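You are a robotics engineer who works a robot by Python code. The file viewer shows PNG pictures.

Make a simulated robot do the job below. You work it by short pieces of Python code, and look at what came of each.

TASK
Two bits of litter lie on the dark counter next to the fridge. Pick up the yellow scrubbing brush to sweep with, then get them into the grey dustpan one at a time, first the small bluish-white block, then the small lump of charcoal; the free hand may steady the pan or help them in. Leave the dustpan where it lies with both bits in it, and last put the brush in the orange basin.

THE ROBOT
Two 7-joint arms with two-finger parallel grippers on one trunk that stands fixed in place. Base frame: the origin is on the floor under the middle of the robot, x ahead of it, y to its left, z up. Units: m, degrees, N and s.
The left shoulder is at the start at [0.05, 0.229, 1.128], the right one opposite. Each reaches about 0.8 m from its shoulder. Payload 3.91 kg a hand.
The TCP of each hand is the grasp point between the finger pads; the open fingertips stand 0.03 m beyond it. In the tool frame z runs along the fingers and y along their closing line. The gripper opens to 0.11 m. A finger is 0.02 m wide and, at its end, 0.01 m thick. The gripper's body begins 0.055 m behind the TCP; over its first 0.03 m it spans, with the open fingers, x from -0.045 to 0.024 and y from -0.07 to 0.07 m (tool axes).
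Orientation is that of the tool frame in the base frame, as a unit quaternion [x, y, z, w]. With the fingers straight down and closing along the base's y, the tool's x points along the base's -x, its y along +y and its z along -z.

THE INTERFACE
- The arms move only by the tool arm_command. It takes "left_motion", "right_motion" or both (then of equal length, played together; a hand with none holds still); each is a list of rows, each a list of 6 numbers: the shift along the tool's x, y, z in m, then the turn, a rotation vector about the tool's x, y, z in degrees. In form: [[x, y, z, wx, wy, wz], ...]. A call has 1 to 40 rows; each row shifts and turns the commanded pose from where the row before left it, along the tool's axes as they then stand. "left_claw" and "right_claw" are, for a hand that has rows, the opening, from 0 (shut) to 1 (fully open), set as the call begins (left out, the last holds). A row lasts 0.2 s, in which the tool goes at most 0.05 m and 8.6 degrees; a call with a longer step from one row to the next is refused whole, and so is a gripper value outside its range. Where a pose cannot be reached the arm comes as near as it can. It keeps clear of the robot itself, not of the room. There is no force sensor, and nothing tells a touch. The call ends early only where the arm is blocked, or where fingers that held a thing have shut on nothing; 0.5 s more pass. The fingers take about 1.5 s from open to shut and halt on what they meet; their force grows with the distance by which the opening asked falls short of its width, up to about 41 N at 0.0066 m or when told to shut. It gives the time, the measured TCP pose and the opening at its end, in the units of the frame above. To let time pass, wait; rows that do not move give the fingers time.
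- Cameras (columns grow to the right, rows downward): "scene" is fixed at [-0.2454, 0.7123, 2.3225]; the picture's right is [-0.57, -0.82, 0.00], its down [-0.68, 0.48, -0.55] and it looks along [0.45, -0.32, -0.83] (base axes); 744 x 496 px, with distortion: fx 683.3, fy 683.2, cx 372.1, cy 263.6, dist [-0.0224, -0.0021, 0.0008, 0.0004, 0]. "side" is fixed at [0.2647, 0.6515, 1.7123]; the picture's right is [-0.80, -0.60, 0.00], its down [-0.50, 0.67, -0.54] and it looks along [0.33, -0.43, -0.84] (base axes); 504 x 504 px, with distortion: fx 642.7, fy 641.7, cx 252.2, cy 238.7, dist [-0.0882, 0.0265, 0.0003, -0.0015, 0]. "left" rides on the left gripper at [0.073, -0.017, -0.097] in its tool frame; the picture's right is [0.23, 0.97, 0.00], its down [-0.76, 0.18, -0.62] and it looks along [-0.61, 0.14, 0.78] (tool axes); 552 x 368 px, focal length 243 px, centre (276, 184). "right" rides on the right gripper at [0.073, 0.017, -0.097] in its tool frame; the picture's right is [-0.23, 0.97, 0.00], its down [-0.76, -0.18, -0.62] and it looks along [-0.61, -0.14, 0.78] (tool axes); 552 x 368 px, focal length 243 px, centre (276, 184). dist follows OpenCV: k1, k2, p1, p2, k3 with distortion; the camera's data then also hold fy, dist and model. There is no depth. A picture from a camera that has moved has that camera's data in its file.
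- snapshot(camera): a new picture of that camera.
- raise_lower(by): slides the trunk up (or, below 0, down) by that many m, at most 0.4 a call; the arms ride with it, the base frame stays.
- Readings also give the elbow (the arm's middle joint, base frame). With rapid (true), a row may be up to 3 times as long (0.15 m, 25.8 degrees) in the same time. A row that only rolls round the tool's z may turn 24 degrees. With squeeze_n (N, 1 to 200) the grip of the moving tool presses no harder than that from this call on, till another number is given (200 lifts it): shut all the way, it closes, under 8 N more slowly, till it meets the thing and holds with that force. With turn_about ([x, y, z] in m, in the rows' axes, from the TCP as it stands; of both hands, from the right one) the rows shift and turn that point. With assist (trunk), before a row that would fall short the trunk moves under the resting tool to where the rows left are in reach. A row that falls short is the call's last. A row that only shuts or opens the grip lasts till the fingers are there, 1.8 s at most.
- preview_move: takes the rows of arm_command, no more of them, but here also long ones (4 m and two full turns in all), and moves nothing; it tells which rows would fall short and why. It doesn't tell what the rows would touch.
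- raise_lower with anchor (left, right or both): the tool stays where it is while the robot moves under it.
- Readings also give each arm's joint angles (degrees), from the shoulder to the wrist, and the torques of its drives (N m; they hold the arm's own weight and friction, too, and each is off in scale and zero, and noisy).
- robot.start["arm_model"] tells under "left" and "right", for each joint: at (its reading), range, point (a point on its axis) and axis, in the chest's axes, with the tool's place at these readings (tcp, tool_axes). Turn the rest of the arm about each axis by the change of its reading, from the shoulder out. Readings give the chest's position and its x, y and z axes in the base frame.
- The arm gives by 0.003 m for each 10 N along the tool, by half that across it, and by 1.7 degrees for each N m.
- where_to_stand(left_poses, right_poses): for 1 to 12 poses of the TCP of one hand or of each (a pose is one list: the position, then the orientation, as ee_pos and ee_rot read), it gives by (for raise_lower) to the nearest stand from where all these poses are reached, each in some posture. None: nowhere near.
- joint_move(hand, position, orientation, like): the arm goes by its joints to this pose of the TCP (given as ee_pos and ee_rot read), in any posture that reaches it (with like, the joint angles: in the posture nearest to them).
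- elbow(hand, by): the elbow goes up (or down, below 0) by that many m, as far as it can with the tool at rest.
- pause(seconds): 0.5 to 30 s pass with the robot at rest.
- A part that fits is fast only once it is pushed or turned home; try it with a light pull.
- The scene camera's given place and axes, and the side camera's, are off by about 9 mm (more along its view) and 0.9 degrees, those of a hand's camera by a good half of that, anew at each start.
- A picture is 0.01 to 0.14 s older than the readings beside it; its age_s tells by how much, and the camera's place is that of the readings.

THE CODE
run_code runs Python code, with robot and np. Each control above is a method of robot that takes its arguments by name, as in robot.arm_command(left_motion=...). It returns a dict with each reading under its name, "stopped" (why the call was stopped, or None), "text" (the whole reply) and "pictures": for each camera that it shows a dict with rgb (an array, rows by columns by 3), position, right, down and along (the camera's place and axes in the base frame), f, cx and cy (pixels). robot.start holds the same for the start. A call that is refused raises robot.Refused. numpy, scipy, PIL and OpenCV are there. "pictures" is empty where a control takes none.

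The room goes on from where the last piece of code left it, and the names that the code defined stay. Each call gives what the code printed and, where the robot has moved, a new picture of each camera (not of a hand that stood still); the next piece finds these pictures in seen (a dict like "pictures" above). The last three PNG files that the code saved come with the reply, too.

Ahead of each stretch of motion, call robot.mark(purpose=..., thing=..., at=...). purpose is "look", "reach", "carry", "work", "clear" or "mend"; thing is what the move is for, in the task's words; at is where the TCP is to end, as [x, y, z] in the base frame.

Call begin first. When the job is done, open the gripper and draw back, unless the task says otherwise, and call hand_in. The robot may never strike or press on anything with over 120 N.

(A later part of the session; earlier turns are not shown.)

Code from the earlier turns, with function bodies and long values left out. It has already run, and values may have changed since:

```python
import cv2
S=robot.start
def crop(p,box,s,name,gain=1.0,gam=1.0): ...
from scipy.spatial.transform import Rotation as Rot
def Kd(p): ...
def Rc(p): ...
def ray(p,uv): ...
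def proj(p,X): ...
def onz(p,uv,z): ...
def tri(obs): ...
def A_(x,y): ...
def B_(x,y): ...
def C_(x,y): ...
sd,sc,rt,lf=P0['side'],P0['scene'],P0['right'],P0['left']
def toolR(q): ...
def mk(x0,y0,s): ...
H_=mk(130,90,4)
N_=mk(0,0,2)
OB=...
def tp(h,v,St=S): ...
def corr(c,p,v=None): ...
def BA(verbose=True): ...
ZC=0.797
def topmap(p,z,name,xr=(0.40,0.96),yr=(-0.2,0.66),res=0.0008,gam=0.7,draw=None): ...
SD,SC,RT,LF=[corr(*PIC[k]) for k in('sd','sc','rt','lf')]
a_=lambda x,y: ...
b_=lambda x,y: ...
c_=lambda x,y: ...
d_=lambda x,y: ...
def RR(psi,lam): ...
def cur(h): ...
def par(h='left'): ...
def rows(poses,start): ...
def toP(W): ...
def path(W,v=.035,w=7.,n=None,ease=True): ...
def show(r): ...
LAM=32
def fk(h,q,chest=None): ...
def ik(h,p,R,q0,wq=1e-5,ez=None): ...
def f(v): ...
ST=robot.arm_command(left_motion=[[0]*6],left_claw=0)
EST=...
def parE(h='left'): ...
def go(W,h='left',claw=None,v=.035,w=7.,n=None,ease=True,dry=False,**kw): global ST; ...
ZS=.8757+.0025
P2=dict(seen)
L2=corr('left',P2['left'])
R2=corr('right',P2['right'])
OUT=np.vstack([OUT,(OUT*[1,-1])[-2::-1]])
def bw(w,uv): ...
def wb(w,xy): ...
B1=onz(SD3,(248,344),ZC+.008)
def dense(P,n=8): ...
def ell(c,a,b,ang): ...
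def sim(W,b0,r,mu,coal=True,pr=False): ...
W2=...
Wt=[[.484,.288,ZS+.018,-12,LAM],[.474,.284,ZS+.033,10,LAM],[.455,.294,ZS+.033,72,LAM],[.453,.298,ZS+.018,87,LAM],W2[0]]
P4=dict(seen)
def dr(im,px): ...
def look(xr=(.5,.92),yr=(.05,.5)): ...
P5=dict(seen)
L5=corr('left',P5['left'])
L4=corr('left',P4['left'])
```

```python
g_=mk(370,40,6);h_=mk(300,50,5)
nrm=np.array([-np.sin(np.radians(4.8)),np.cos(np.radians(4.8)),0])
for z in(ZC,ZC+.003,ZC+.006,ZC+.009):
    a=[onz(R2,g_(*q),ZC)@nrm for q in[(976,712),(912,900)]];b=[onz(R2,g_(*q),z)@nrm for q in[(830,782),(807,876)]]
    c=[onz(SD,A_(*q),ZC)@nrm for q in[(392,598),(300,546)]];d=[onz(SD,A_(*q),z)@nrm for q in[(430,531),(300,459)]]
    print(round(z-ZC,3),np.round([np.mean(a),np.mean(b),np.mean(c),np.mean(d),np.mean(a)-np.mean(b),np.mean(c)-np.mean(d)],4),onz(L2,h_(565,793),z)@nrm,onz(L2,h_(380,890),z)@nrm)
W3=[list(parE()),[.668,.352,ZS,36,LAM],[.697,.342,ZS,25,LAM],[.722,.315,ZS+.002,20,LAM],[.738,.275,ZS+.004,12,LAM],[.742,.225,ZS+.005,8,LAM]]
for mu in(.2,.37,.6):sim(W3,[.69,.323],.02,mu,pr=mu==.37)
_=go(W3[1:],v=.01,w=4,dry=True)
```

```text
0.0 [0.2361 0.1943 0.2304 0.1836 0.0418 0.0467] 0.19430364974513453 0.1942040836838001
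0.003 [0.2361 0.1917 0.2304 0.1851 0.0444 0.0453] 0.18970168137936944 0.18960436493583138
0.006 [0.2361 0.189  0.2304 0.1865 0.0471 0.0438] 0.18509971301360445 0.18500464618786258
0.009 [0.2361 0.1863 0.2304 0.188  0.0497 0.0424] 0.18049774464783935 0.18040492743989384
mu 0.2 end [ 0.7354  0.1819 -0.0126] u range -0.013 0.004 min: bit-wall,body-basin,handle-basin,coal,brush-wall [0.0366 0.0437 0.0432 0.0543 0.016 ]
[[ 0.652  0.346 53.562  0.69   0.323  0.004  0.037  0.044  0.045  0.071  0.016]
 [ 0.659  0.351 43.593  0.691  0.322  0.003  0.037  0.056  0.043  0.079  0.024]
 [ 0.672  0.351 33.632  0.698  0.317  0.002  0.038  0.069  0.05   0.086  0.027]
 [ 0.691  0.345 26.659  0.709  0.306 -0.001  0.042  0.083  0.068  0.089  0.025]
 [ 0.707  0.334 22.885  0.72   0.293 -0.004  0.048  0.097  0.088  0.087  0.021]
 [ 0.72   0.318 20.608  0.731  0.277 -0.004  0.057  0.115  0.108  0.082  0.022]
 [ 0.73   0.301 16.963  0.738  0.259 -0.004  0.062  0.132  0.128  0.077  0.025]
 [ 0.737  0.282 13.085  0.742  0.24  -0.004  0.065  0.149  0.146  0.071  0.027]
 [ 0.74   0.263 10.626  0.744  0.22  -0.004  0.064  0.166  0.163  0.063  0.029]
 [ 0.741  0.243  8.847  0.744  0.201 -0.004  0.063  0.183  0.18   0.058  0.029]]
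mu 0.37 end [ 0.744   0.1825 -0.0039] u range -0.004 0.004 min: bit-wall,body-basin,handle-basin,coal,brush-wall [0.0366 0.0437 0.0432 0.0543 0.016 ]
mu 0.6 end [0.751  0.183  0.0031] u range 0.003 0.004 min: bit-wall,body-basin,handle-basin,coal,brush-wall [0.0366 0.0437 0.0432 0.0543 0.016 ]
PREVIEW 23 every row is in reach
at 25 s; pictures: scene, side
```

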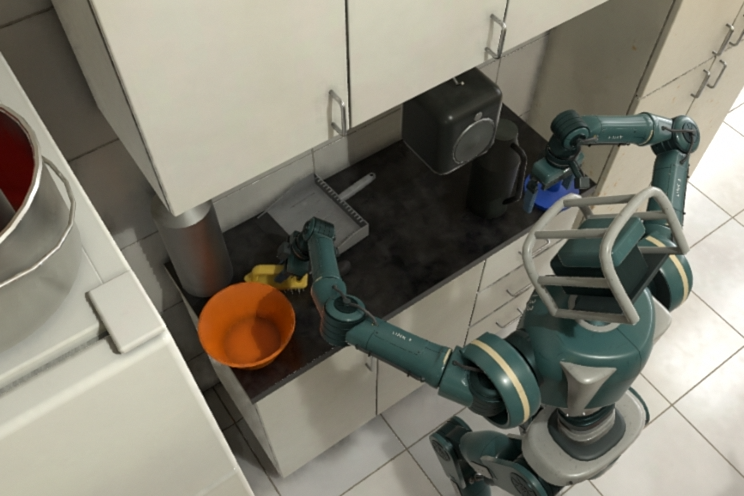

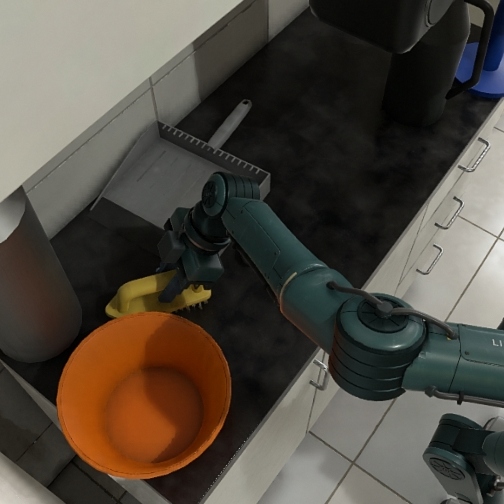

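```python
def shift(a,b,box):
    x0,y0,x1,y1=box;g=lambda p:cv2.resize(cv2.cvtColor(p['rgb'],cv2.COLOR_RGB2GRAY),None,fx=4,fy=4,interpolation=cv2.INTER_CUBIC)
    A,B=g(a),g(b);m=20;r=cv2.matchTemplate(B[4*(y0-m):4*(y1+m),4*(x0-m):4*(x1+m)],A[4*y0:4*y1,4*x0:4*x1],cv2.TM_CCOEFF_NORMED);_,mx,_,l=cv2.minMaxLoc(r);return (l[0]/4-m,l[1]/4-m,round(mx,2))
def chk():
    p=look();print('pan handle',shift(sd,p,(232,95,256,118)),'far wall',shift(sd,p,(86,192,116,220)),'basin',shift(sd,p,(55,315,130,390)));return p
W3a=[[.668,.352,ZS,36,LAM],[.695,.343,ZS,25.5,LAM],[.709,.332,ZS+.001,22.5,LAM]]
robot.mark(purpose='work',thing='small bluish-white block, swept onto the dustpan lip',at=W3a[-1][:3])
go(W3a,v=.009,w=4.5);p=chk()
```

```text
stopped None t 27.6
left [ 0.7091  0.3319  0.8794 22.725  31.996 ] 0.0252 [87.7, 28.3, -106.8, 46.4, -104.2, 53.0, -129.0] [20.9, 1.05, 5.78, -1.14, -0.44, -0.53, 0.1] [0.3337, 0.3568, 1.1085]
right [ 0.3292 -0.1895  1.1411 -0.1146 -0.1146] 0.1102 [117.3, 50.7, -79.6, 118.2, -58.5, 108.1, -105.6] [9.35, -1.59, 4.07, -2.31, 0.11, 0.1, 0.09] [0.2363, -0.4548, 1.2283]
[-0.0002, -0.0003, 1.1284]
err [ 0.0001 -0.0001  0.0002] [-0.2918  0.0045 -0.0829]
pan handle (3.0, -9.5, 0.92) far wall (9.25, -6.0, 0.89) basin (0.0, 0.25, 0.93)
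at 28 s; pictures: scene, left, side, a.png
```

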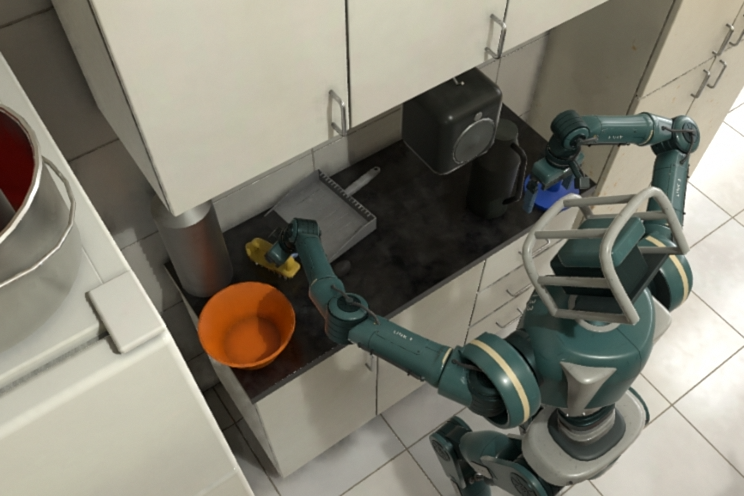

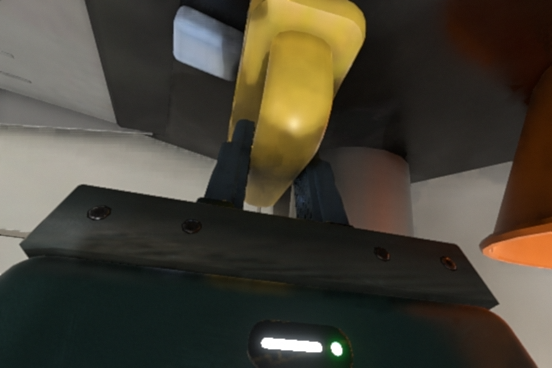

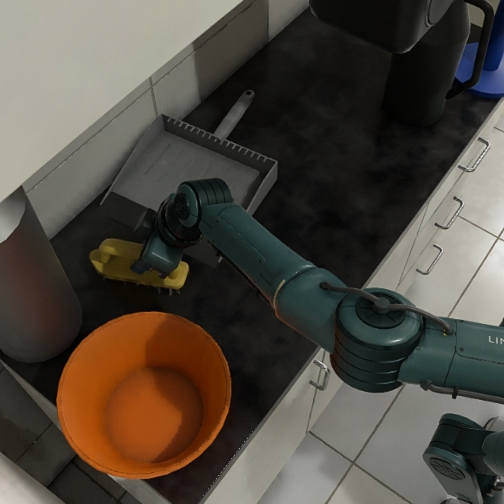

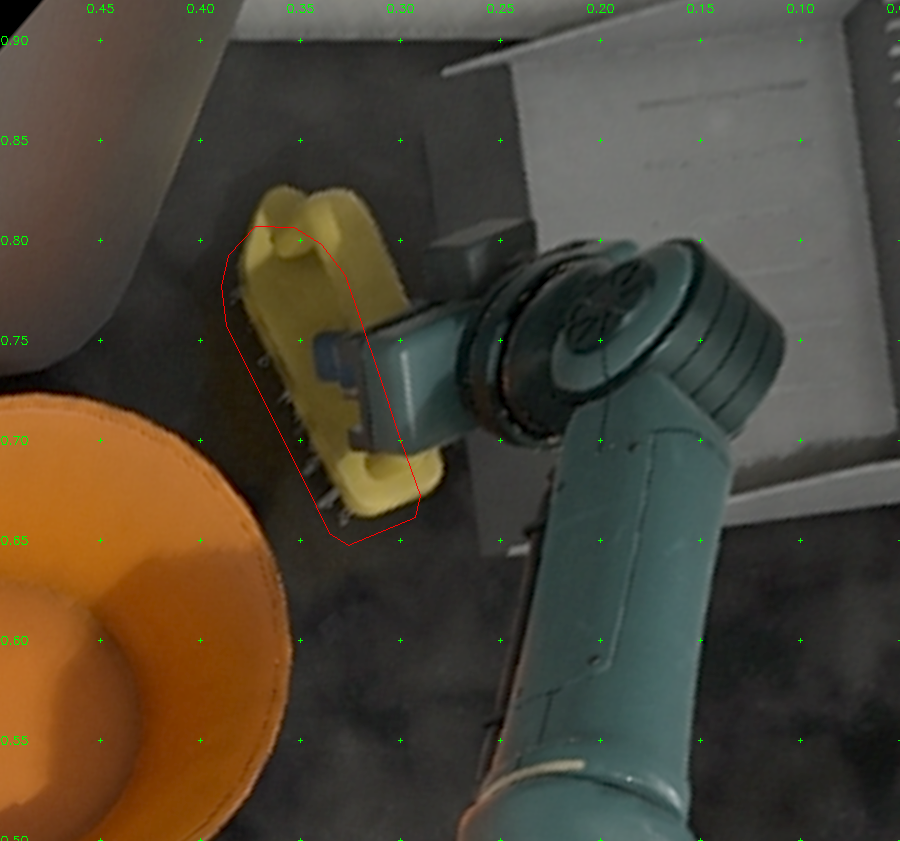

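```python
P6=dict(seen);S6=ST
L6=corr('left',P6['left']);SD6=corr('side',P6['side']);SC6=corr('scene',P6['scene'])
crop(L6,(60,0,280,150),6,'a.png',gam=.5)
crop(SD6,(80,70,320,300),4,'b.png',gam=.7)
crop(P2['scene'],(390,60,600,240),5,'c.png',gam=.55)
```

```text
at 28 s; pictures: a.png, b.png, c.png
```

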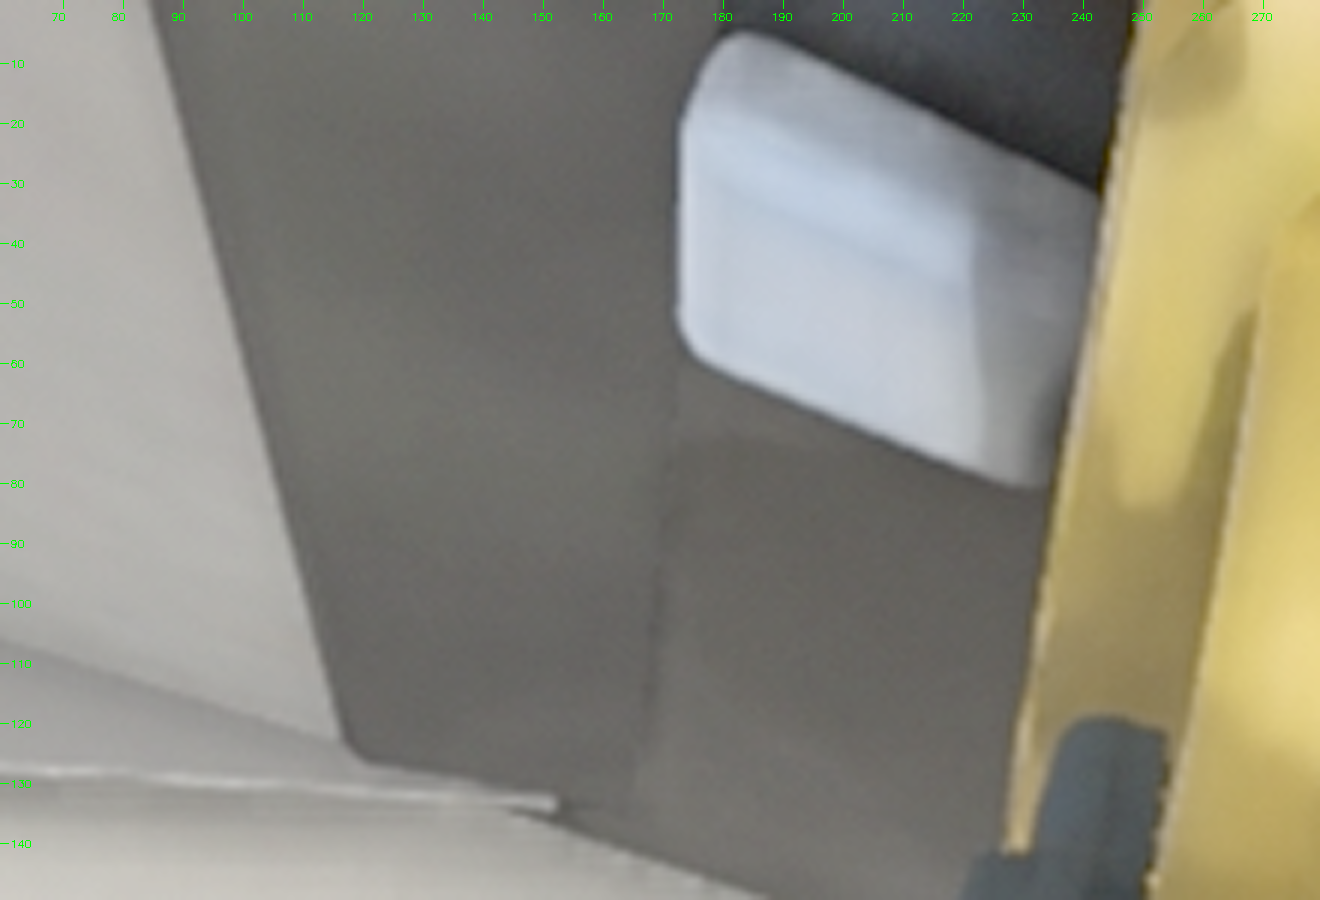

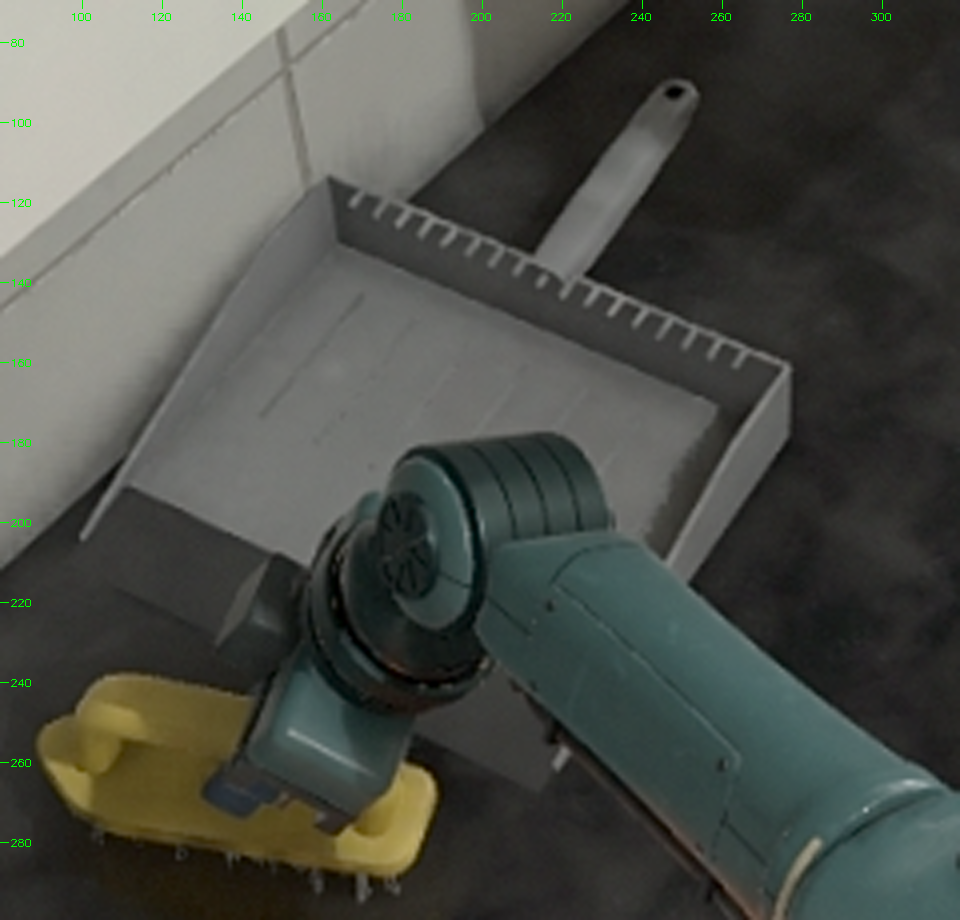

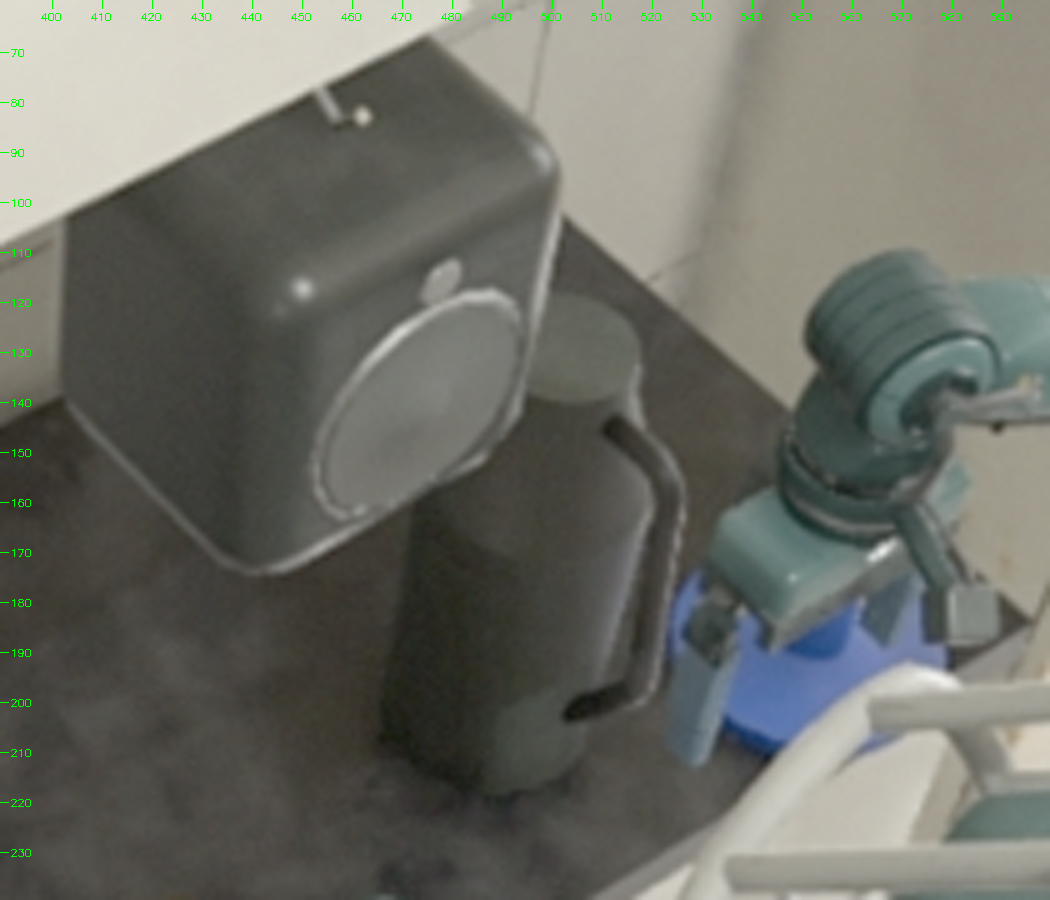

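```python
k_=mk(390,60,5);m_=mk(80,70,4)
crop(P2['side'],(290,0,504,140),5,'a.png',gam=.5)
crop(R2,(100,110,330,260),5,'b.png',gam=.5)
crop(L2,(0,60,200,280),4,'c.png',gam=.5)
print('box corner',tri([(SC,k_(255,575)),(SD,N_(800,106))]))
print('box back corner',tri([(SC,k_(66,400)),(SD,N_(622,22))]))
print('dial',tri([(SC,k_(345,517)),(SD,N_(865,50))]))
for z in(ZC,):
    print('jug base',[onz(SC,k_(*q),z)[:2] for q in[(382,740),(420,778),(490,795),(560,778),(585,745)]],[onz(SD,N_(*q),z)[:2] for q in[(765,210),(790,240),(835,252),(880,235)]])
for n,q,z in[('hole',m_(674,92),.86),('backnear_top',m_(789,367),.846),('backnear_bot',m_(790,436),ZC),('backfar_top',m_(328,176),.846),('wallfar_tip',m_(83,540),.802),('wallnear_tip',m_(556,769),.802)]:
    print(n,onz(SD,q,z),onz(SD,OB[n]['sd'],z))
```

```text
box corner (array([ 0.5286, -0.0386,  1.1072]), [array([-0.1, -0.3]), array([0.2, 0.4])])
box back corner (array([ 0.6718, -0.0316,  1.1119]), [array([-0.7, -1.9]), array([1.9, 2.9])])
dial (array([ 0.5031, -0.0664,  1.1517]), [array([0. , 0.2]), array([-0.1, -0.2])])
jug base [array([ 0.5865, -0.2117]), array([ 0.5531, -0.2119]), array([ 0.5212, -0.2367]), array([ 0.5078, -0.2772]), array([ 0.5176, -0.3047])] [array([ 0.6166, -0.2374]), array([ 0.5762, -0.2167]), array([ 0.5333, -0.2295]), array([ 0.5088, -0.277 ])]
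hole [ 0.8085 -0.0515  0.86  ] [ 0.7978 -0.0288  0.86  ]
backnear_top [0.6739 0.0428 0.846 ] [0.6677 0.0736 0.846 ]
backnear_bot [0.6729 0.0411 0.797 ] [0.6671 0.072  0.797 ]
backfar_top [0.9124 0.0767 0.846 ] [0.9081 0.0936 0.846 ]
wallfar_tip [0.885  0.2777 0.802 ] [0.8911 0.2958 0.802 ]
wallnear_tip [0.6449 0.2446 0.802 ] [0.6495 0.2754 0.802 ]
at 28 s; pictures: a.png, b.png, c.png
```

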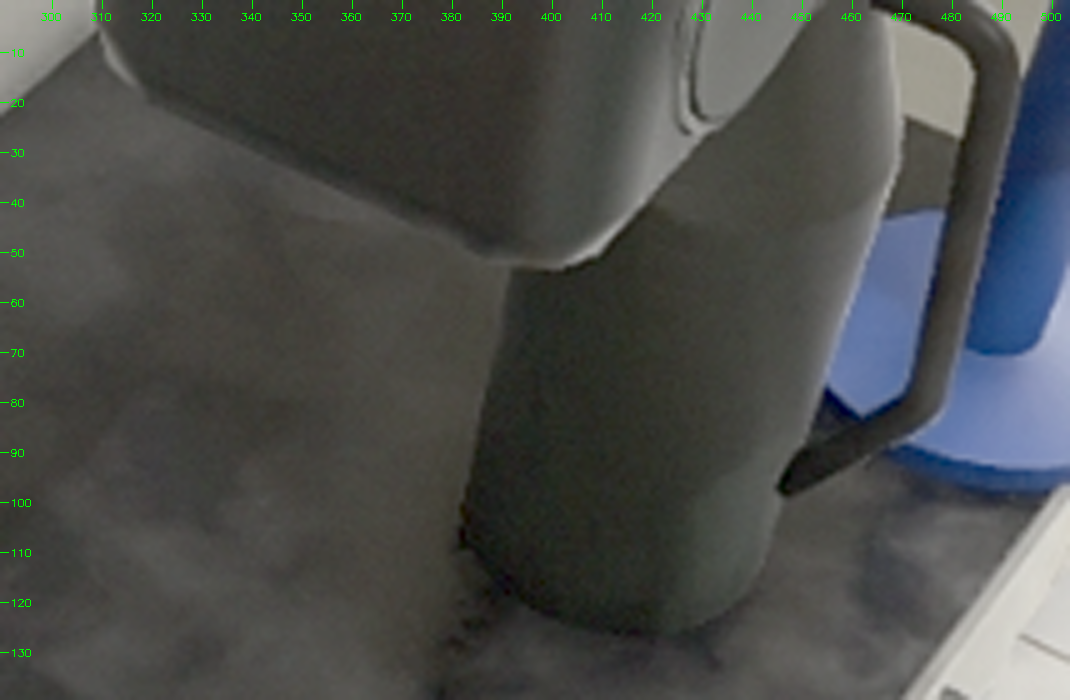

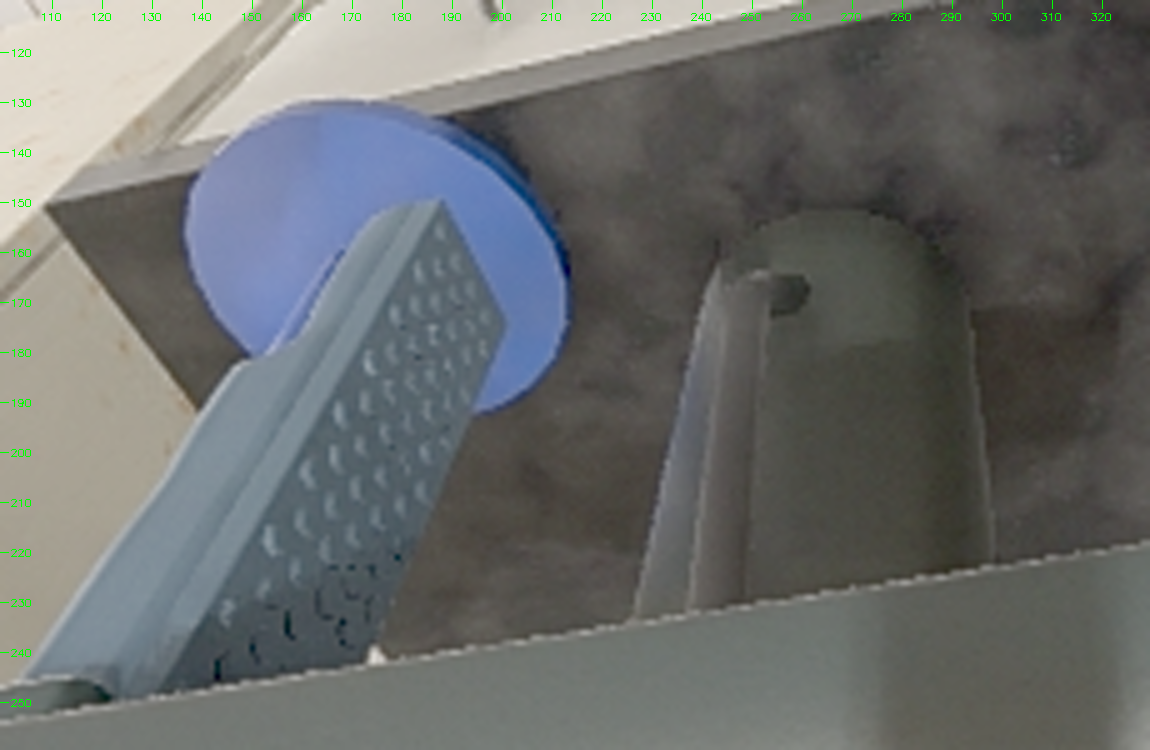

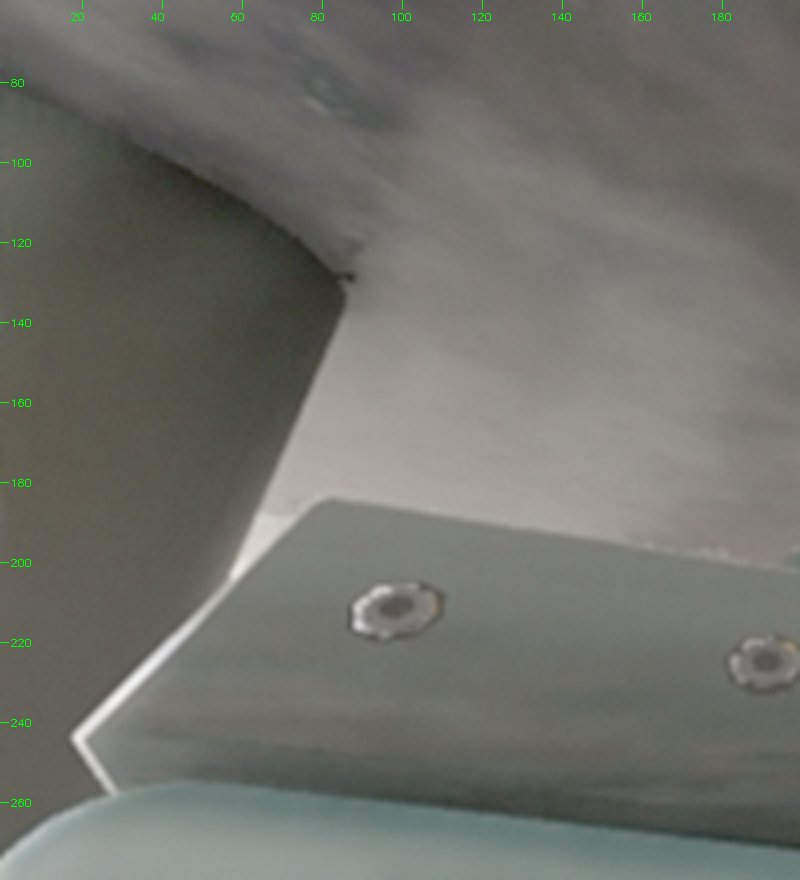

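```python
R0=toolR(S['right_ee_rot']);t0=np.array(S['right_ee_pos'])
for q in[H_(1060,63),H_(1100,88),H_(1157,147),H_(1215,147),H_(1280,205),C_(760,400),C_(860,503)]:
    o,r=ray(RT,q);o=R0.T@(o-t0);r=R0.T@r;print(o+r*(.01-o[0])/r[0])
def toP(W): return [(np.array(w[:3],float),RR(w[3],w[4])@Rot.from_euler('z',w[5] if len(w)>5 else 0,degrees=True).as_matrix()) for w in W]
FING=np.array([[x,s*y,z] for x in(-.01,.01) for s in(-1,1) for y,z in[(.008,.03),(.0115,.022),(.012,.006),(.017,0),(.019,-.05)]])
BODY=np.array([[x,y,z] for x in(-.045,.024) for y in(-.05,.05) for z in(-.055,-.085)])
nW=np.array([-np.sin(np.radians(8)),np.cos(np.radians(8)),0]);pW=np.array([.673,.041,ZC])
for az,la,ro in[(35,50,35),(40,50,40)]:
    p,R=toP([[.70,.01,.84,az,la,ro]])[0];Fw=p+FING@R.T;d=(Fw-pW)@nW;i=np.argsort(-d)[:4];print(az,d[i],Fw[i],'minz',Fw[:,2].min(),(p+BODY@R.T)[:,2].min(),'cam',p+R@[.073,.017,-.097])
Wr=[[.329,-.19,1.141,40,0,40],[.42,-.11,.96,40,25,40],[.57,-.04,.865,40,48,40],[.70,.0,.842,40,50,40],[.70,.05,.84,40,50,40]]
Pp=path(Wr);print(len(Pp),robot.preview_move(right_motion=rows(toP(Pp),cur('right')))['text'])
BOXl,BOXh=np.array([.495,-.21,1.09]),np.array([.70,-.02,1.37])
def clear(h,q):
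    p,R,pt=fk(h,q);C=[(x,.055-.012*t) for t,x in zip(np.linspace(0,1,12),np.linspace(pt[3],pt[5],12))]+[(x,.05) for x in np.linspace(pt[5],p-.07*R[:,2],5)]+[(p,.03),(p+R@[.073,.017,-.105],.03)]
    db=min(np.linalg.norm(x-np.clip(x,BOXl,BOXh))-r for x,r in C)
    cyl=lambda x,c,rr,zt:np.hypot(max(np.linalg.norm(x[:2]-c)-rr,0),max(x[2]-zt,0))
    dj=min(min(cyl(x,[.565,-.27],.062,1.08),cyl(x,[.47,-.295],.02,1.05),cyl(x,[.5,-.455],.02,1.12))-r for x,r in C)
    return round(db,3),round(dj,3),pt[3],pt[5]
for ez in(1.08,1.2):
    q=ST['right_joint angles']
    for w,(p,R) in list(zip(Pp,toP(Pp)))[1::2]:
        q,e=ik('right',p,R,q,ez=ez);print(np.round(w[:3],3),np.round(q),round(e,1),*clear('right',q))
```

```text
[0.01   0.0631 0.0296]
[0.01   0.0645 0.0203]
[0.01   0.064  0.0037]
[0.01   0.0689 0.0013]
[ 0.01    0.0687 -0.0117]
[ 0.01    0.0709 -0.026 ]
[ 0.01    0.0696 -0.0397]
35 [-0.0138 -0.0141 -0.0165 -0.0189] [[0.7043 0.0315 0.8246]
 [0.7099 0.0319 0.818 ]
 [0.6895 0.0267 0.8412]
 [0.6941 0.0249 0.8351]] minz 0.8109262226592668 0.8383239015258932 cam [ 0.5808 -0.0054  0.864 ]
40 [-0.0125 -0.0127 -0.0168 -0.0182] [[0.7083 0.0334 0.8188]
 [0.703  0.0324 0.8257]
 [0.6891 0.0262 0.8425]
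 [0.7241 0.0298 0.8305]] minz 0.8109088998090203 0.8366493465754513 cam [ 0.5824 -0.0104  0.8679]
19 every row is in reach
[ 0.339 -0.176  1.103] [ 92.  47. -57. 123. -71. 114. -99.] 0.3 0.11 0.136 [ 0.2739 -0.4434  1.1482] [ 0.3282 -0.1852  1.2925]
[ 0.364 -0.151  1.043] [  75.   44.  -51.  127.  -89.  110. -101.] 0.0 0.092 0.12 [ 0.28   -0.4322  1.0803] [ 0.3339 -0.1765  1.229 ]
[ 0.397 -0.126  0.988] [  75.   47.  -65.  127. -102.   91. -104.] 0.0 0.071 0.109 [ 0.2687 -0.4442  1.0797] [ 0.3476 -0.1673  1.1666]
[ 0.44  -0.098  0.94 ] [  77.   47.  -79.  123. -114.   72. -103.] 0.0 0.06 0.082 [ 0.2717 -0.4411  1.0797] [ 0.3685 -0.1576  1.1061]
[ 0.491 -0.072  0.901] [  78.   43.  -92.  114. -126.   53.  -99.] 0.0 0.054 0.054 [ 0.285  -0.4263  1.0797] [ 0.3987 -0.1497  1.0484]
[ 0.549 -0.048  0.872] [  80.   36. -100.  100. -134.   37.  -94.] 0.0 0.052 0.029 [ 0.3082 -0.3946  1.0797] [ 0.4427 -0.1371  1.002 ]
[ 0.614 -0.029  0.856] [  81.   26. -104.   81. -125.   26. -102.] 0.0 0.043 0.008 [ 0.3327 -0.348   1.0799] [ 0.5039 -0.1215  0.9809]
[ 0.681 -0.015  0.846] [  82.   14. -109.   56.  -91.   18. -132.] 0.0 0.026 0.012 [ 0.3516 -0.2836  1.0792] [ 0.5696 -0.1086  0.9686]
[0.7   0.036 0.84 ] [  82.   -1. -119.   38.  -62.   16. -150.] 0.0 0.023 0.055 [ 0.3555 -0.2084  1.0778] [ 0.5885 -0.0574  0.9624]
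[ 0.339 -0.176  1.103] [ 109.   51.  -77.  123.  -67.  103. -104.] 0.0 0.11 0.136 [ 0.2461 -0.4591  1.2002] [ 0.3283 -0.185   1.2926]
[ 0.364 -0.151  1.043] [ 110.   52.  -91.  127.  -78.   85. -104.] 0.0 0.092 0.12 [ 0.2432 -0.4617  1.1997] [ 0.3339 -0.1765  1.229 ]
[ 0.397 -0.126  0.988] [ 111.   49. -105.  127.  -91.   67. -101.] 0.0 0.071 0.109 [ 0.2548 -0.4514  1.1997] [ 0.3476 -0.1673  1.1666]
[ 0.44  -0.098  0.94 ] [ 110.   43. -117.  123. -107.   49.  -93.] 0.0 0.06 0.1 [ 0.2772 -0.4284  1.1997] [ 0.3685 -0.1576  1.1061]
[ 0.491 -0.072  0.901] [ 108.   35. -128.  114. -127.   32.  -77.] 0.0 0.054 0.066 [ 0.3046 -0.3921  1.1995] [ 0.3987 -0.1497  1.0484]
[ 0.549 -0.048  0.872] [ 107.   23. -137.  100. -155.   19.  -46.] 0.0 0.043 0.044 [ 0.3327 -0.3367  1.1983] [ 0.4427 -0.1372  1.002 ]
[ 0.614 -0.029  0.856] [ 103.   13. -141.   81. -163.    9.  -33.] 0.1 0.012 0.037 [ 0.3506 -0.287   1.1797] [ 0.5039 -0.1215  0.9809]
[ 0.681 -0.015  0.846] [  96.    3. -146.   56. -157.   -5.  -33.] 0.2 -0.002 0.027 [ 0.3599 -0.2329  1.1448] [ 0.5695 -0.1087  0.9686]
[0.7   0.036 0.84 ] [  90.   -5. -146.   41. -163.   -8.  -24.] 9.4 0.012 0.061 [ 0.3572 -0.189   1.1096] [ 0.5835 -0.0643  0.9558]
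at 28 s; pictures: scene, side
```

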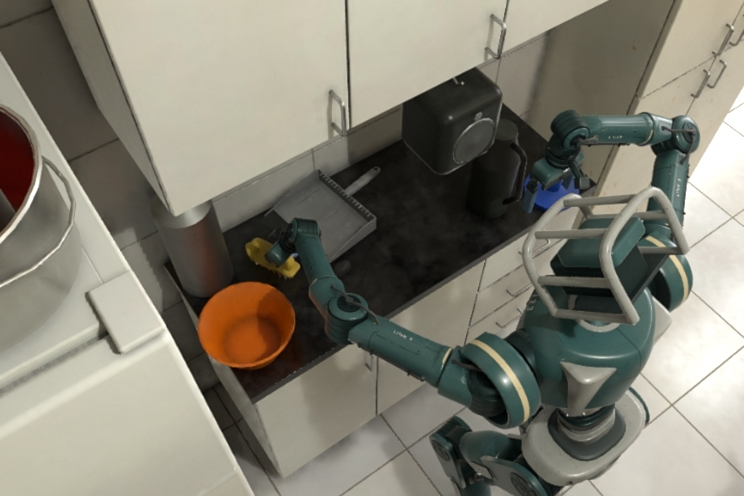

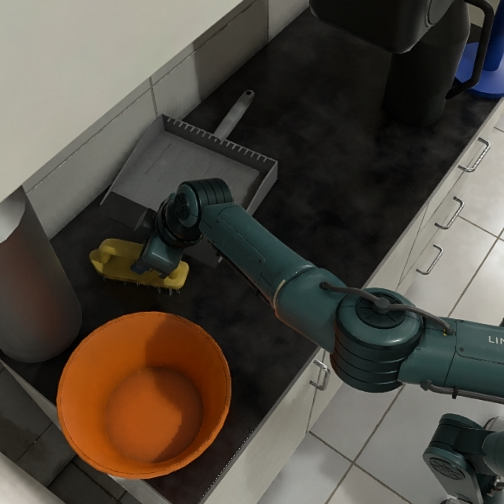

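```python
FING=np.array([[x,s*y,z] for x in(-.01,.01) for s in(-1,1) for y,z in[(.0085,.03),(.010,.02),(.010,.004),(.0145,.001),(.016,-.026),(.016,-.05)]])
az,la,ro=22,50,16
p,R=toP([[.70,.01,.838,az,la,ro]])[0];Fw=p+FING@R.T;Fw=Fw[Fw[:,2]<.85];d=(Fw-pW)@nW;i=np.argsort(-d)[:5];print(az,d[i],Fw[i],'minz',Fw[:,2].min(),(p+BODY@R.T)[:,2].min(),'cam',p+R@[.073,.017,-.097])
Wr=[[.329,-.19,1.141,az,0,az],[.42,-.06,.95,az,28,20],[.56,.0,.865,az,49,ro],[.70,.012,.84,az,la,ro],[.697,.06,.84,az,la,ro]]
Pp=path(Wr);print(len(Pp),robot.preview_move(right_motion=rows(toP(Pp),cur('right')))['text'])
for ez in(1.08,1.16):
    q=ST['right_joint angles']
    for w,(p,R) in list(zip(Pp,toP(Pp)))[::-1][::2][::-1]:
        q,e=ik('right',p,R,q,ez=ez);print(np.round(w[:3],3),np.round(q),round(e,1),*clear('right',q))
```

```text
22 [-0.0189 -0.0194 -0.0198 -0.0213 -0.0218] [[0.6911 0.0244 0.8331]
 [0.7129 0.027  0.8131]
 [0.7055 0.0256 0.8199]
 [0.7046 0.0239 0.8478]
 [0.7264 0.0265 0.8279]] minz 0.8095579009535503 0.8451229349624184 cam [0.5784 0.0002 0.8502]
20 every row is in reach
[ 0.335 -0.168  1.108] [ 95.  45. -59. 123. -70. 114. -97.] 0.3 0.115 0.145 [ 0.2795 -0.4362  1.1587] [ 0.3227 -0.1728  1.2972]
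[ 0.353 -0.131  1.054] [ 80.  38. -54. 128. -89. 114. -95.] 0.1 0.105 0.118 [ 0.3024 -0.4067  1.0937] [ 0.3193 -0.1449  1.2406]
[ 0.38  -0.097  1.003] [  77.   37.  -65.  129. -105.  102.  -96.] 0.0 0.087 0.103 [ 0.3041 -0.4009  1.0799] [ 0.3239 -0.1193  1.1833]
[ 0.415 -0.064  0.956] [  79.   35.  -79.  125. -120.   88.  -95.] 0.0 0.08 0.089 [ 0.3097 -0.3923  1.0798] [ 0.3354 -0.0961  1.1253]
[ 0.46  -0.035  0.915] [  80.   32.  -91.  119. -135.   74.  -91.] 0.0 0.078 0.072 [ 0.3195 -0.3755  1.0798] [ 0.3546 -0.0771  1.0674]
[ 0.514 -0.011  0.883] [  81.   27. -101.  107. -148.   61.  -86.] 0.0 0.079 0.054 [ 0.3316 -0.3505  1.0798] [ 0.3882 -0.0622  1.0158]
[0.576 0.002 0.861] [  82.   20. -105.   92. -150.   50.  -86.] 0.0 0.066 0.039 [ 0.343  -0.3194  1.0799] [ 0.4427 -0.052   0.9851]
[0.642 0.005 0.849] [  82.   13. -108.   72. -142.   38.  -93.] 0.0 0.042 0.033 [ 0.352  -0.2824  1.0799] [ 0.5078 -0.0492  0.9714]
[0.7  0.02 0.84] [  83.    1. -116.   47. -122.   25. -107.] 0.0 0.028 0.062 [ 0.3563 -0.2166  1.0796] [ 0.565  -0.0348  0.9622]
[0.697 0.06  0.84 ] [  83.   -7. -121.   40. -115.   24. -107.] 0.0 0.03 0.097 [ 0.3516 -0.1742  1.0797] [0.562  0.0055 0.9622]
[ 0.335 -0.168  1.108] [ 96.  45. -60. 123. -70. 114. -97.] 0.0 0.115 0.145 [ 0.2787 -0.4367  1.1607] [ 0.3227 -0.1725  1.2974]
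[ 0.353 -0.131  1.054] [ 96.  44. -72. 128. -82. 100. -96.] 0.0 0.105 0.147 [ 0.2829 -0.4322  1.1598] [ 0.3193 -0.1448  1.2406]
[ 0.38  -0.097  1.003] [ 97.  41. -85. 129. -97.  86. -93.] 0.0 0.087 0.137 [ 0.2948 -0.4176  1.1598] [ 0.3239 -0.1193  1.1833]
[ 0.415 -0.064  0.956] [  97.   36.  -98.  125. -113.   74.  -87.] 0.0 0.08 0.112 [ 0.3113 -0.3939  1.1598] [ 0.3354 -0.0961  1.1252]
[ 0.46  -0.035  0.915] [  98.   29. -110.  119. -130.   62.  -79.] 0.0 0.078 0.089 [ 0.3288 -0.3621  1.1598] [ 0.3546 -0.0771  1.0674]
[ 0.514 -0.011  0.883] [  98.   21. -121.  107. -145.   52.  -69.] 0.0 0.077 0.072 [ 0.3444 -0.3226  1.1597] [ 0.3882 -0.0622  1.0157]
[0.576 0.002 0.861] [  98.   12. -128.   92. -148.   40.  -63.] 0.0 0.047 0.065 [ 0.3545 -0.2804  1.1597] [ 0.4427 -0.0521  0.9851]
[0.642 0.005 0.849] [  99.    3. -138.   72. -141.   25.  -62.] 0.0 0.016 0.073 [ 0.3588 -0.2303  1.1596] [ 0.5078 -0.0493  0.9714]
[0.7  0.02 0.84] [  92.   -8. -146.   47. -108.   13.  -89.] 0.1 0.009 0.083 [ 0.3561 -0.1778  1.1247] [ 0.5649 -0.0348  0.9622]
[0.697 0.06  0.84 ] [  90.  -13. -146.   40.  -97.   15.  -99.] 0.2 0.019 0.114 [ 0.3486 -0.1468  1.1098] [0.5619 0.0055 0.9623]
at 28 s; pictures: scene, side
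```

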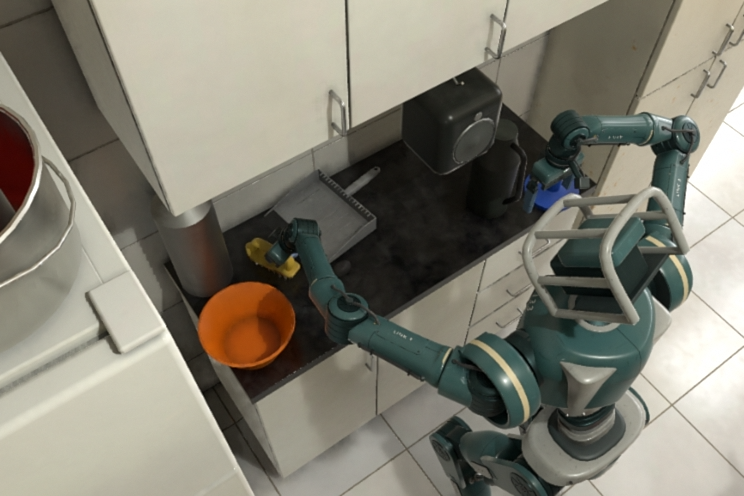

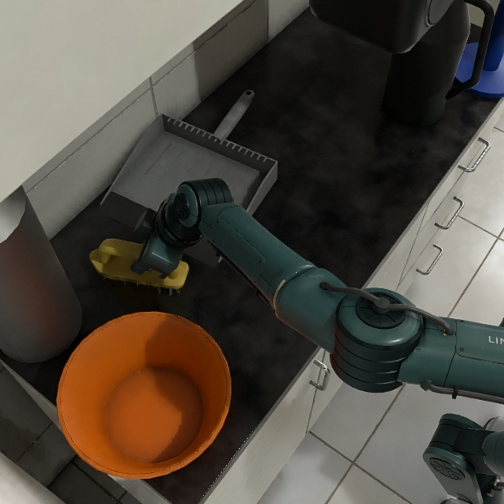

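```python
def go2(W,h='right',claw=None,v=.035,w=7.,n=None,ease=True,**kw):
    # W includes the start; six numbers a point
    global ST
    Pp=path(W,v,w,n,ease);ps=toP(Pp);a={h+'_motion':rows(ps,EST[h])}
    t=robot.preview_move(**a)['text']
    if 'short' in t: print(t);raise RuntimeError
    if claw is not None: a[h+'_claw']=claw
    ST=robot.arm_command(**a,**kw);show(ST)
    p,R=cur(h);q,Q=ps[-1];k=.3 if np.linalg.norm(p-q)<.006 and not ST['stopped'] else 1
    dr_=Rot.from_matrix(Q.T@R).as_rotvec();print('err',p-q,np.degrees(dr_))
    EST[h]=(q+k*(p-q),Q@Rot.from_rotvec(k*dr_).as_matrix());return ST
robot.mark(purpose='reach',thing='grey dustpan, to steady it with the free hand',at=[.70,.022,.84])
WR1=[.58,.003,.862,az,la,ro]
go2([[*EST['right'][0],az,0,az],[.42,-.06,.95,az,28,20],WR1],claw=0)
print(clear('right',ST['right_joint angles']))
```

```text
stopped None t 31.1
left [ 0.7092  0.3319  0.8799 22.694  31.9742] 0.0252 [87.7, 28.3, -106.8, 46.4, -104.2, 52.9, -128.9] [20.1, 0.34, 5.67, -1.52, -0.54, -0.44, 0.07] [0.3297, 0.3614, 1.1123]
right [ 0.5796  0.0054  0.8634 11.7878 49.51  ] 0.0 [80.7, 20.3, -104.1, 91.2, -151.1, 49.7, -86.2] [14.53, -0.45, 5.82, 1.11, -0.51, -0.05, 0.09] [0.3423, -0.3158, 1.0739]
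[0.0009, 0.0005, 1.1287]
err [-0.0004  0.0024  0.0014] [-0.2222  0.0756 -0.0891]
(np.float64(0.066), np.float64(0.039), array([ 0.3436, -0.3179,  1.0758]), array([ 0.4442, -0.0494,  0.9852]))
at 31 s; pictures: scene, right, side
```

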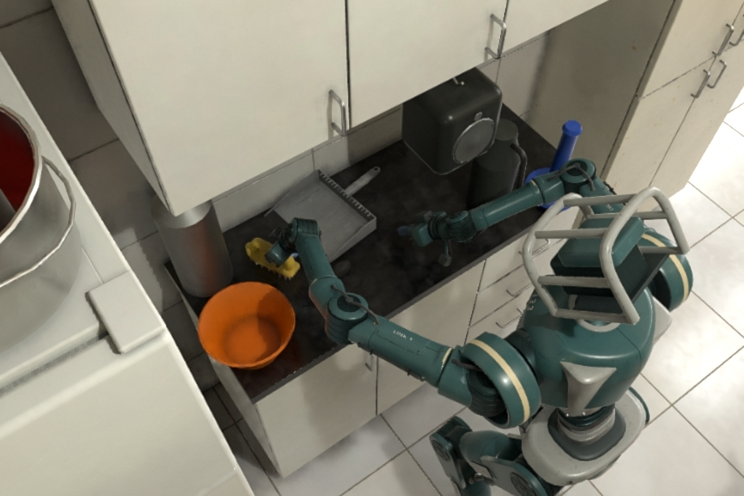

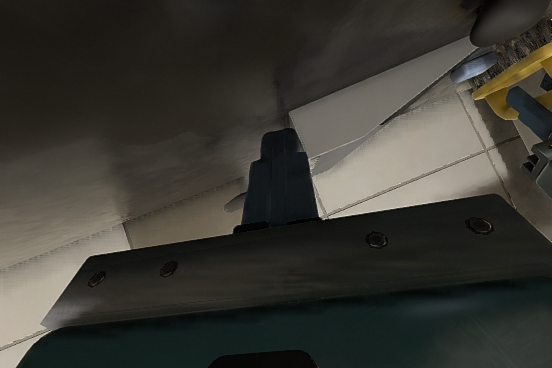

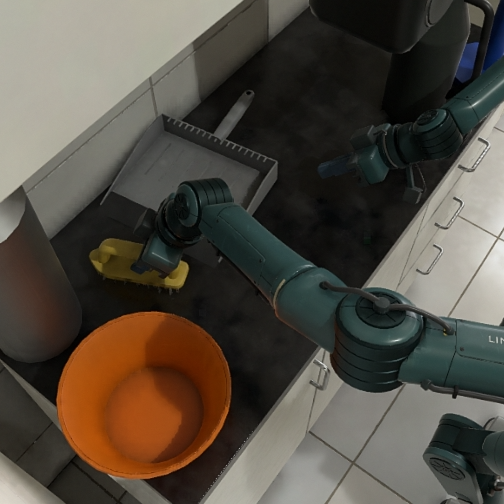

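```python
P7=dict(seen);S7=ST
R7=corr('right',P7['right'])
crop(R7,(420,0,552,130),8,'a.png',gam=.6)
crop(R7,(210,80,400,230),5,'b.png',gam=.6)
print(tri([(R7,(288.5,111.5)),(SD,m_(790,436))]),tri([(R7,(309,157.5)),(SD,m_(789,367))]),tri([(R7,(470,38)),(SD,m_(556,769))]))
```

```text
(array([0.6719, 0.0425, 0.801 ]), [array([ 0.5, -1.2]), array([ 0.1, -0.6])]) (array([0.6733, 0.0435, 0.8477]), [array([ 0.2, -0.4]), array([ 0.1, -0.2])]) (array([0.6584, 0.2335, 0.7926]), [array([  8.5, -12.1]), array([-1.9, -5.7])])
at 31 s; pictures: a.png, b.png
```

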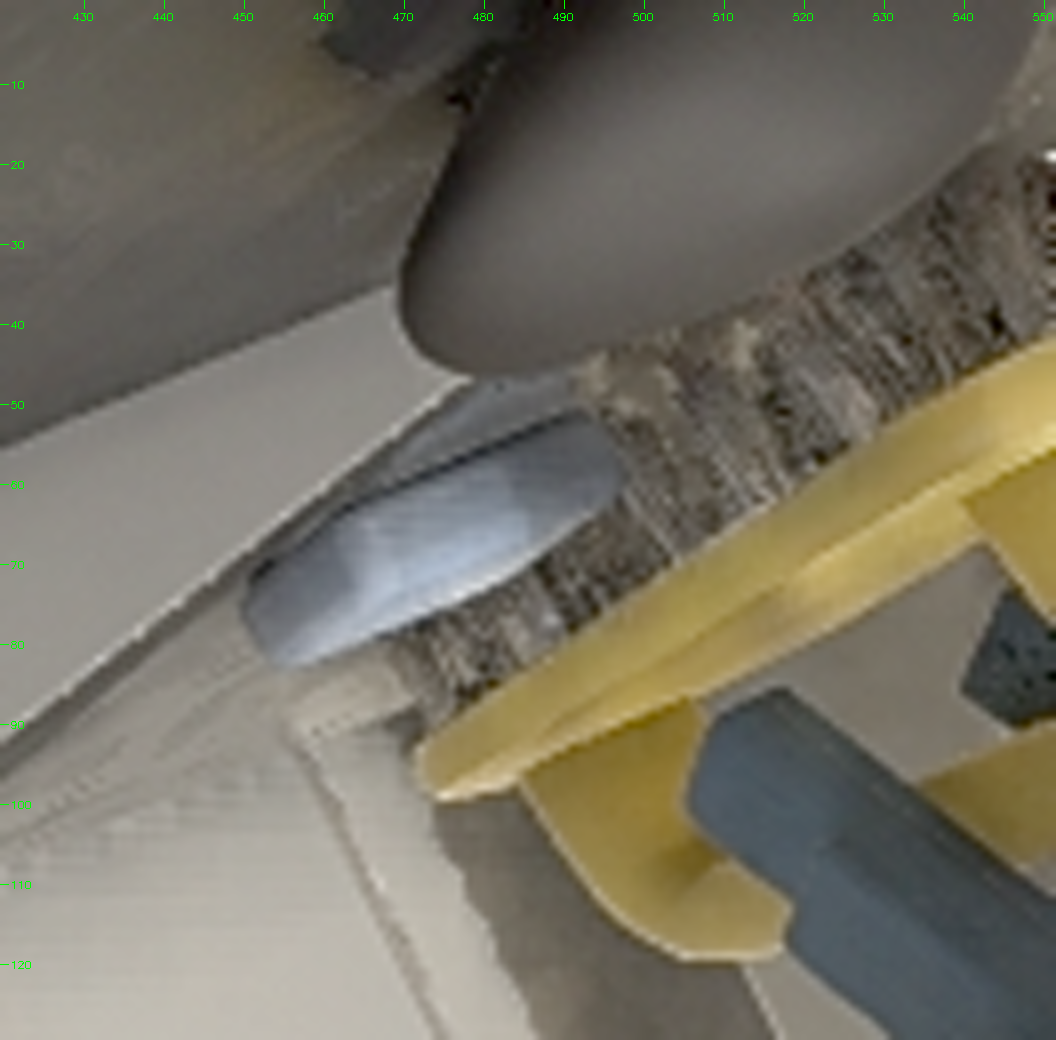

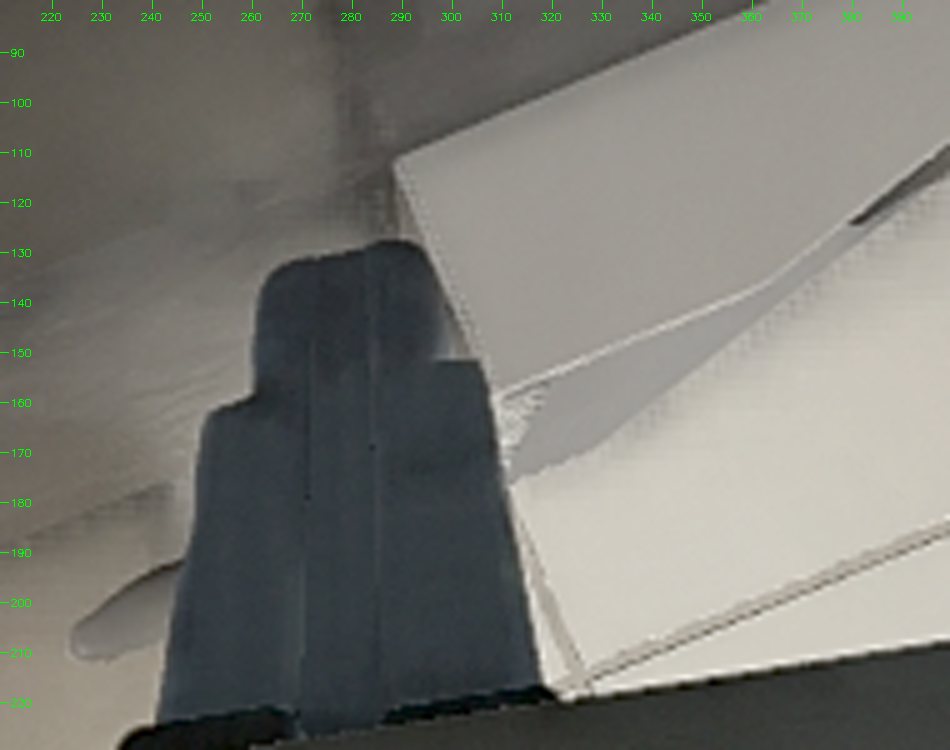

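```python
WR2=[.704,.040,.84,az,la,ro]
robot.mark(purpose='mend',thing='grey dustpan, steadied and eased back under the block',at=WR2[:3])
go2([WR1,[.68,.012,.843,az,la,ro],[.705,.025,.84,az,la,ro],WR2],v=[.025,.012,.004])
print(clear('right',ST['right_joint angles']));p=chk()
pl=robot.snapshot(camera='left')['pictures']['left'];crop(pl,(60,0,380,220),4,'b.png',gam=.6)
```

```text
stopped None t 33.7
left [ 0.7081  0.334   0.8788 22.8712 32.116 ] 0.0252 [87.7, 28.3, -107.0, 46.3, -104.5, 53.1, -128.9] [20.07, -3.57, 6.31, -0.5, 0.21, -0.91, 0.19] [0.3297, 0.3614, 1.1123]
right [ 0.7049  0.0381  0.8402 11.422  49.3266] 0.0 [78.2, -1.9, -106.2, 41.2, -124.1, 28.4, -114.9] [18.45, -3.6, 4.29, 0.8, -0.08, -1.21, 0.12] [0.3502, -0.2025, 1.0627]
[0.0009, 0.0004, 1.1287]
err [ 0.0009 -0.0019  0.0002] [ 0.3579  0.1328 -0.2088]
(np.float64(0.037), np.float64(0.075), array([ 0.3524, -0.1992,  1.06  ]), array([ 0.57  , -0.016 ,  0.9625]))
pan handle (4.25, -7.75, 0.93) far wall (7.0, -7.5, 0.97) basin (0.0, 0.25, 0.93)
at 34 s; pictures: scene, right, side, a.png, b.png
```

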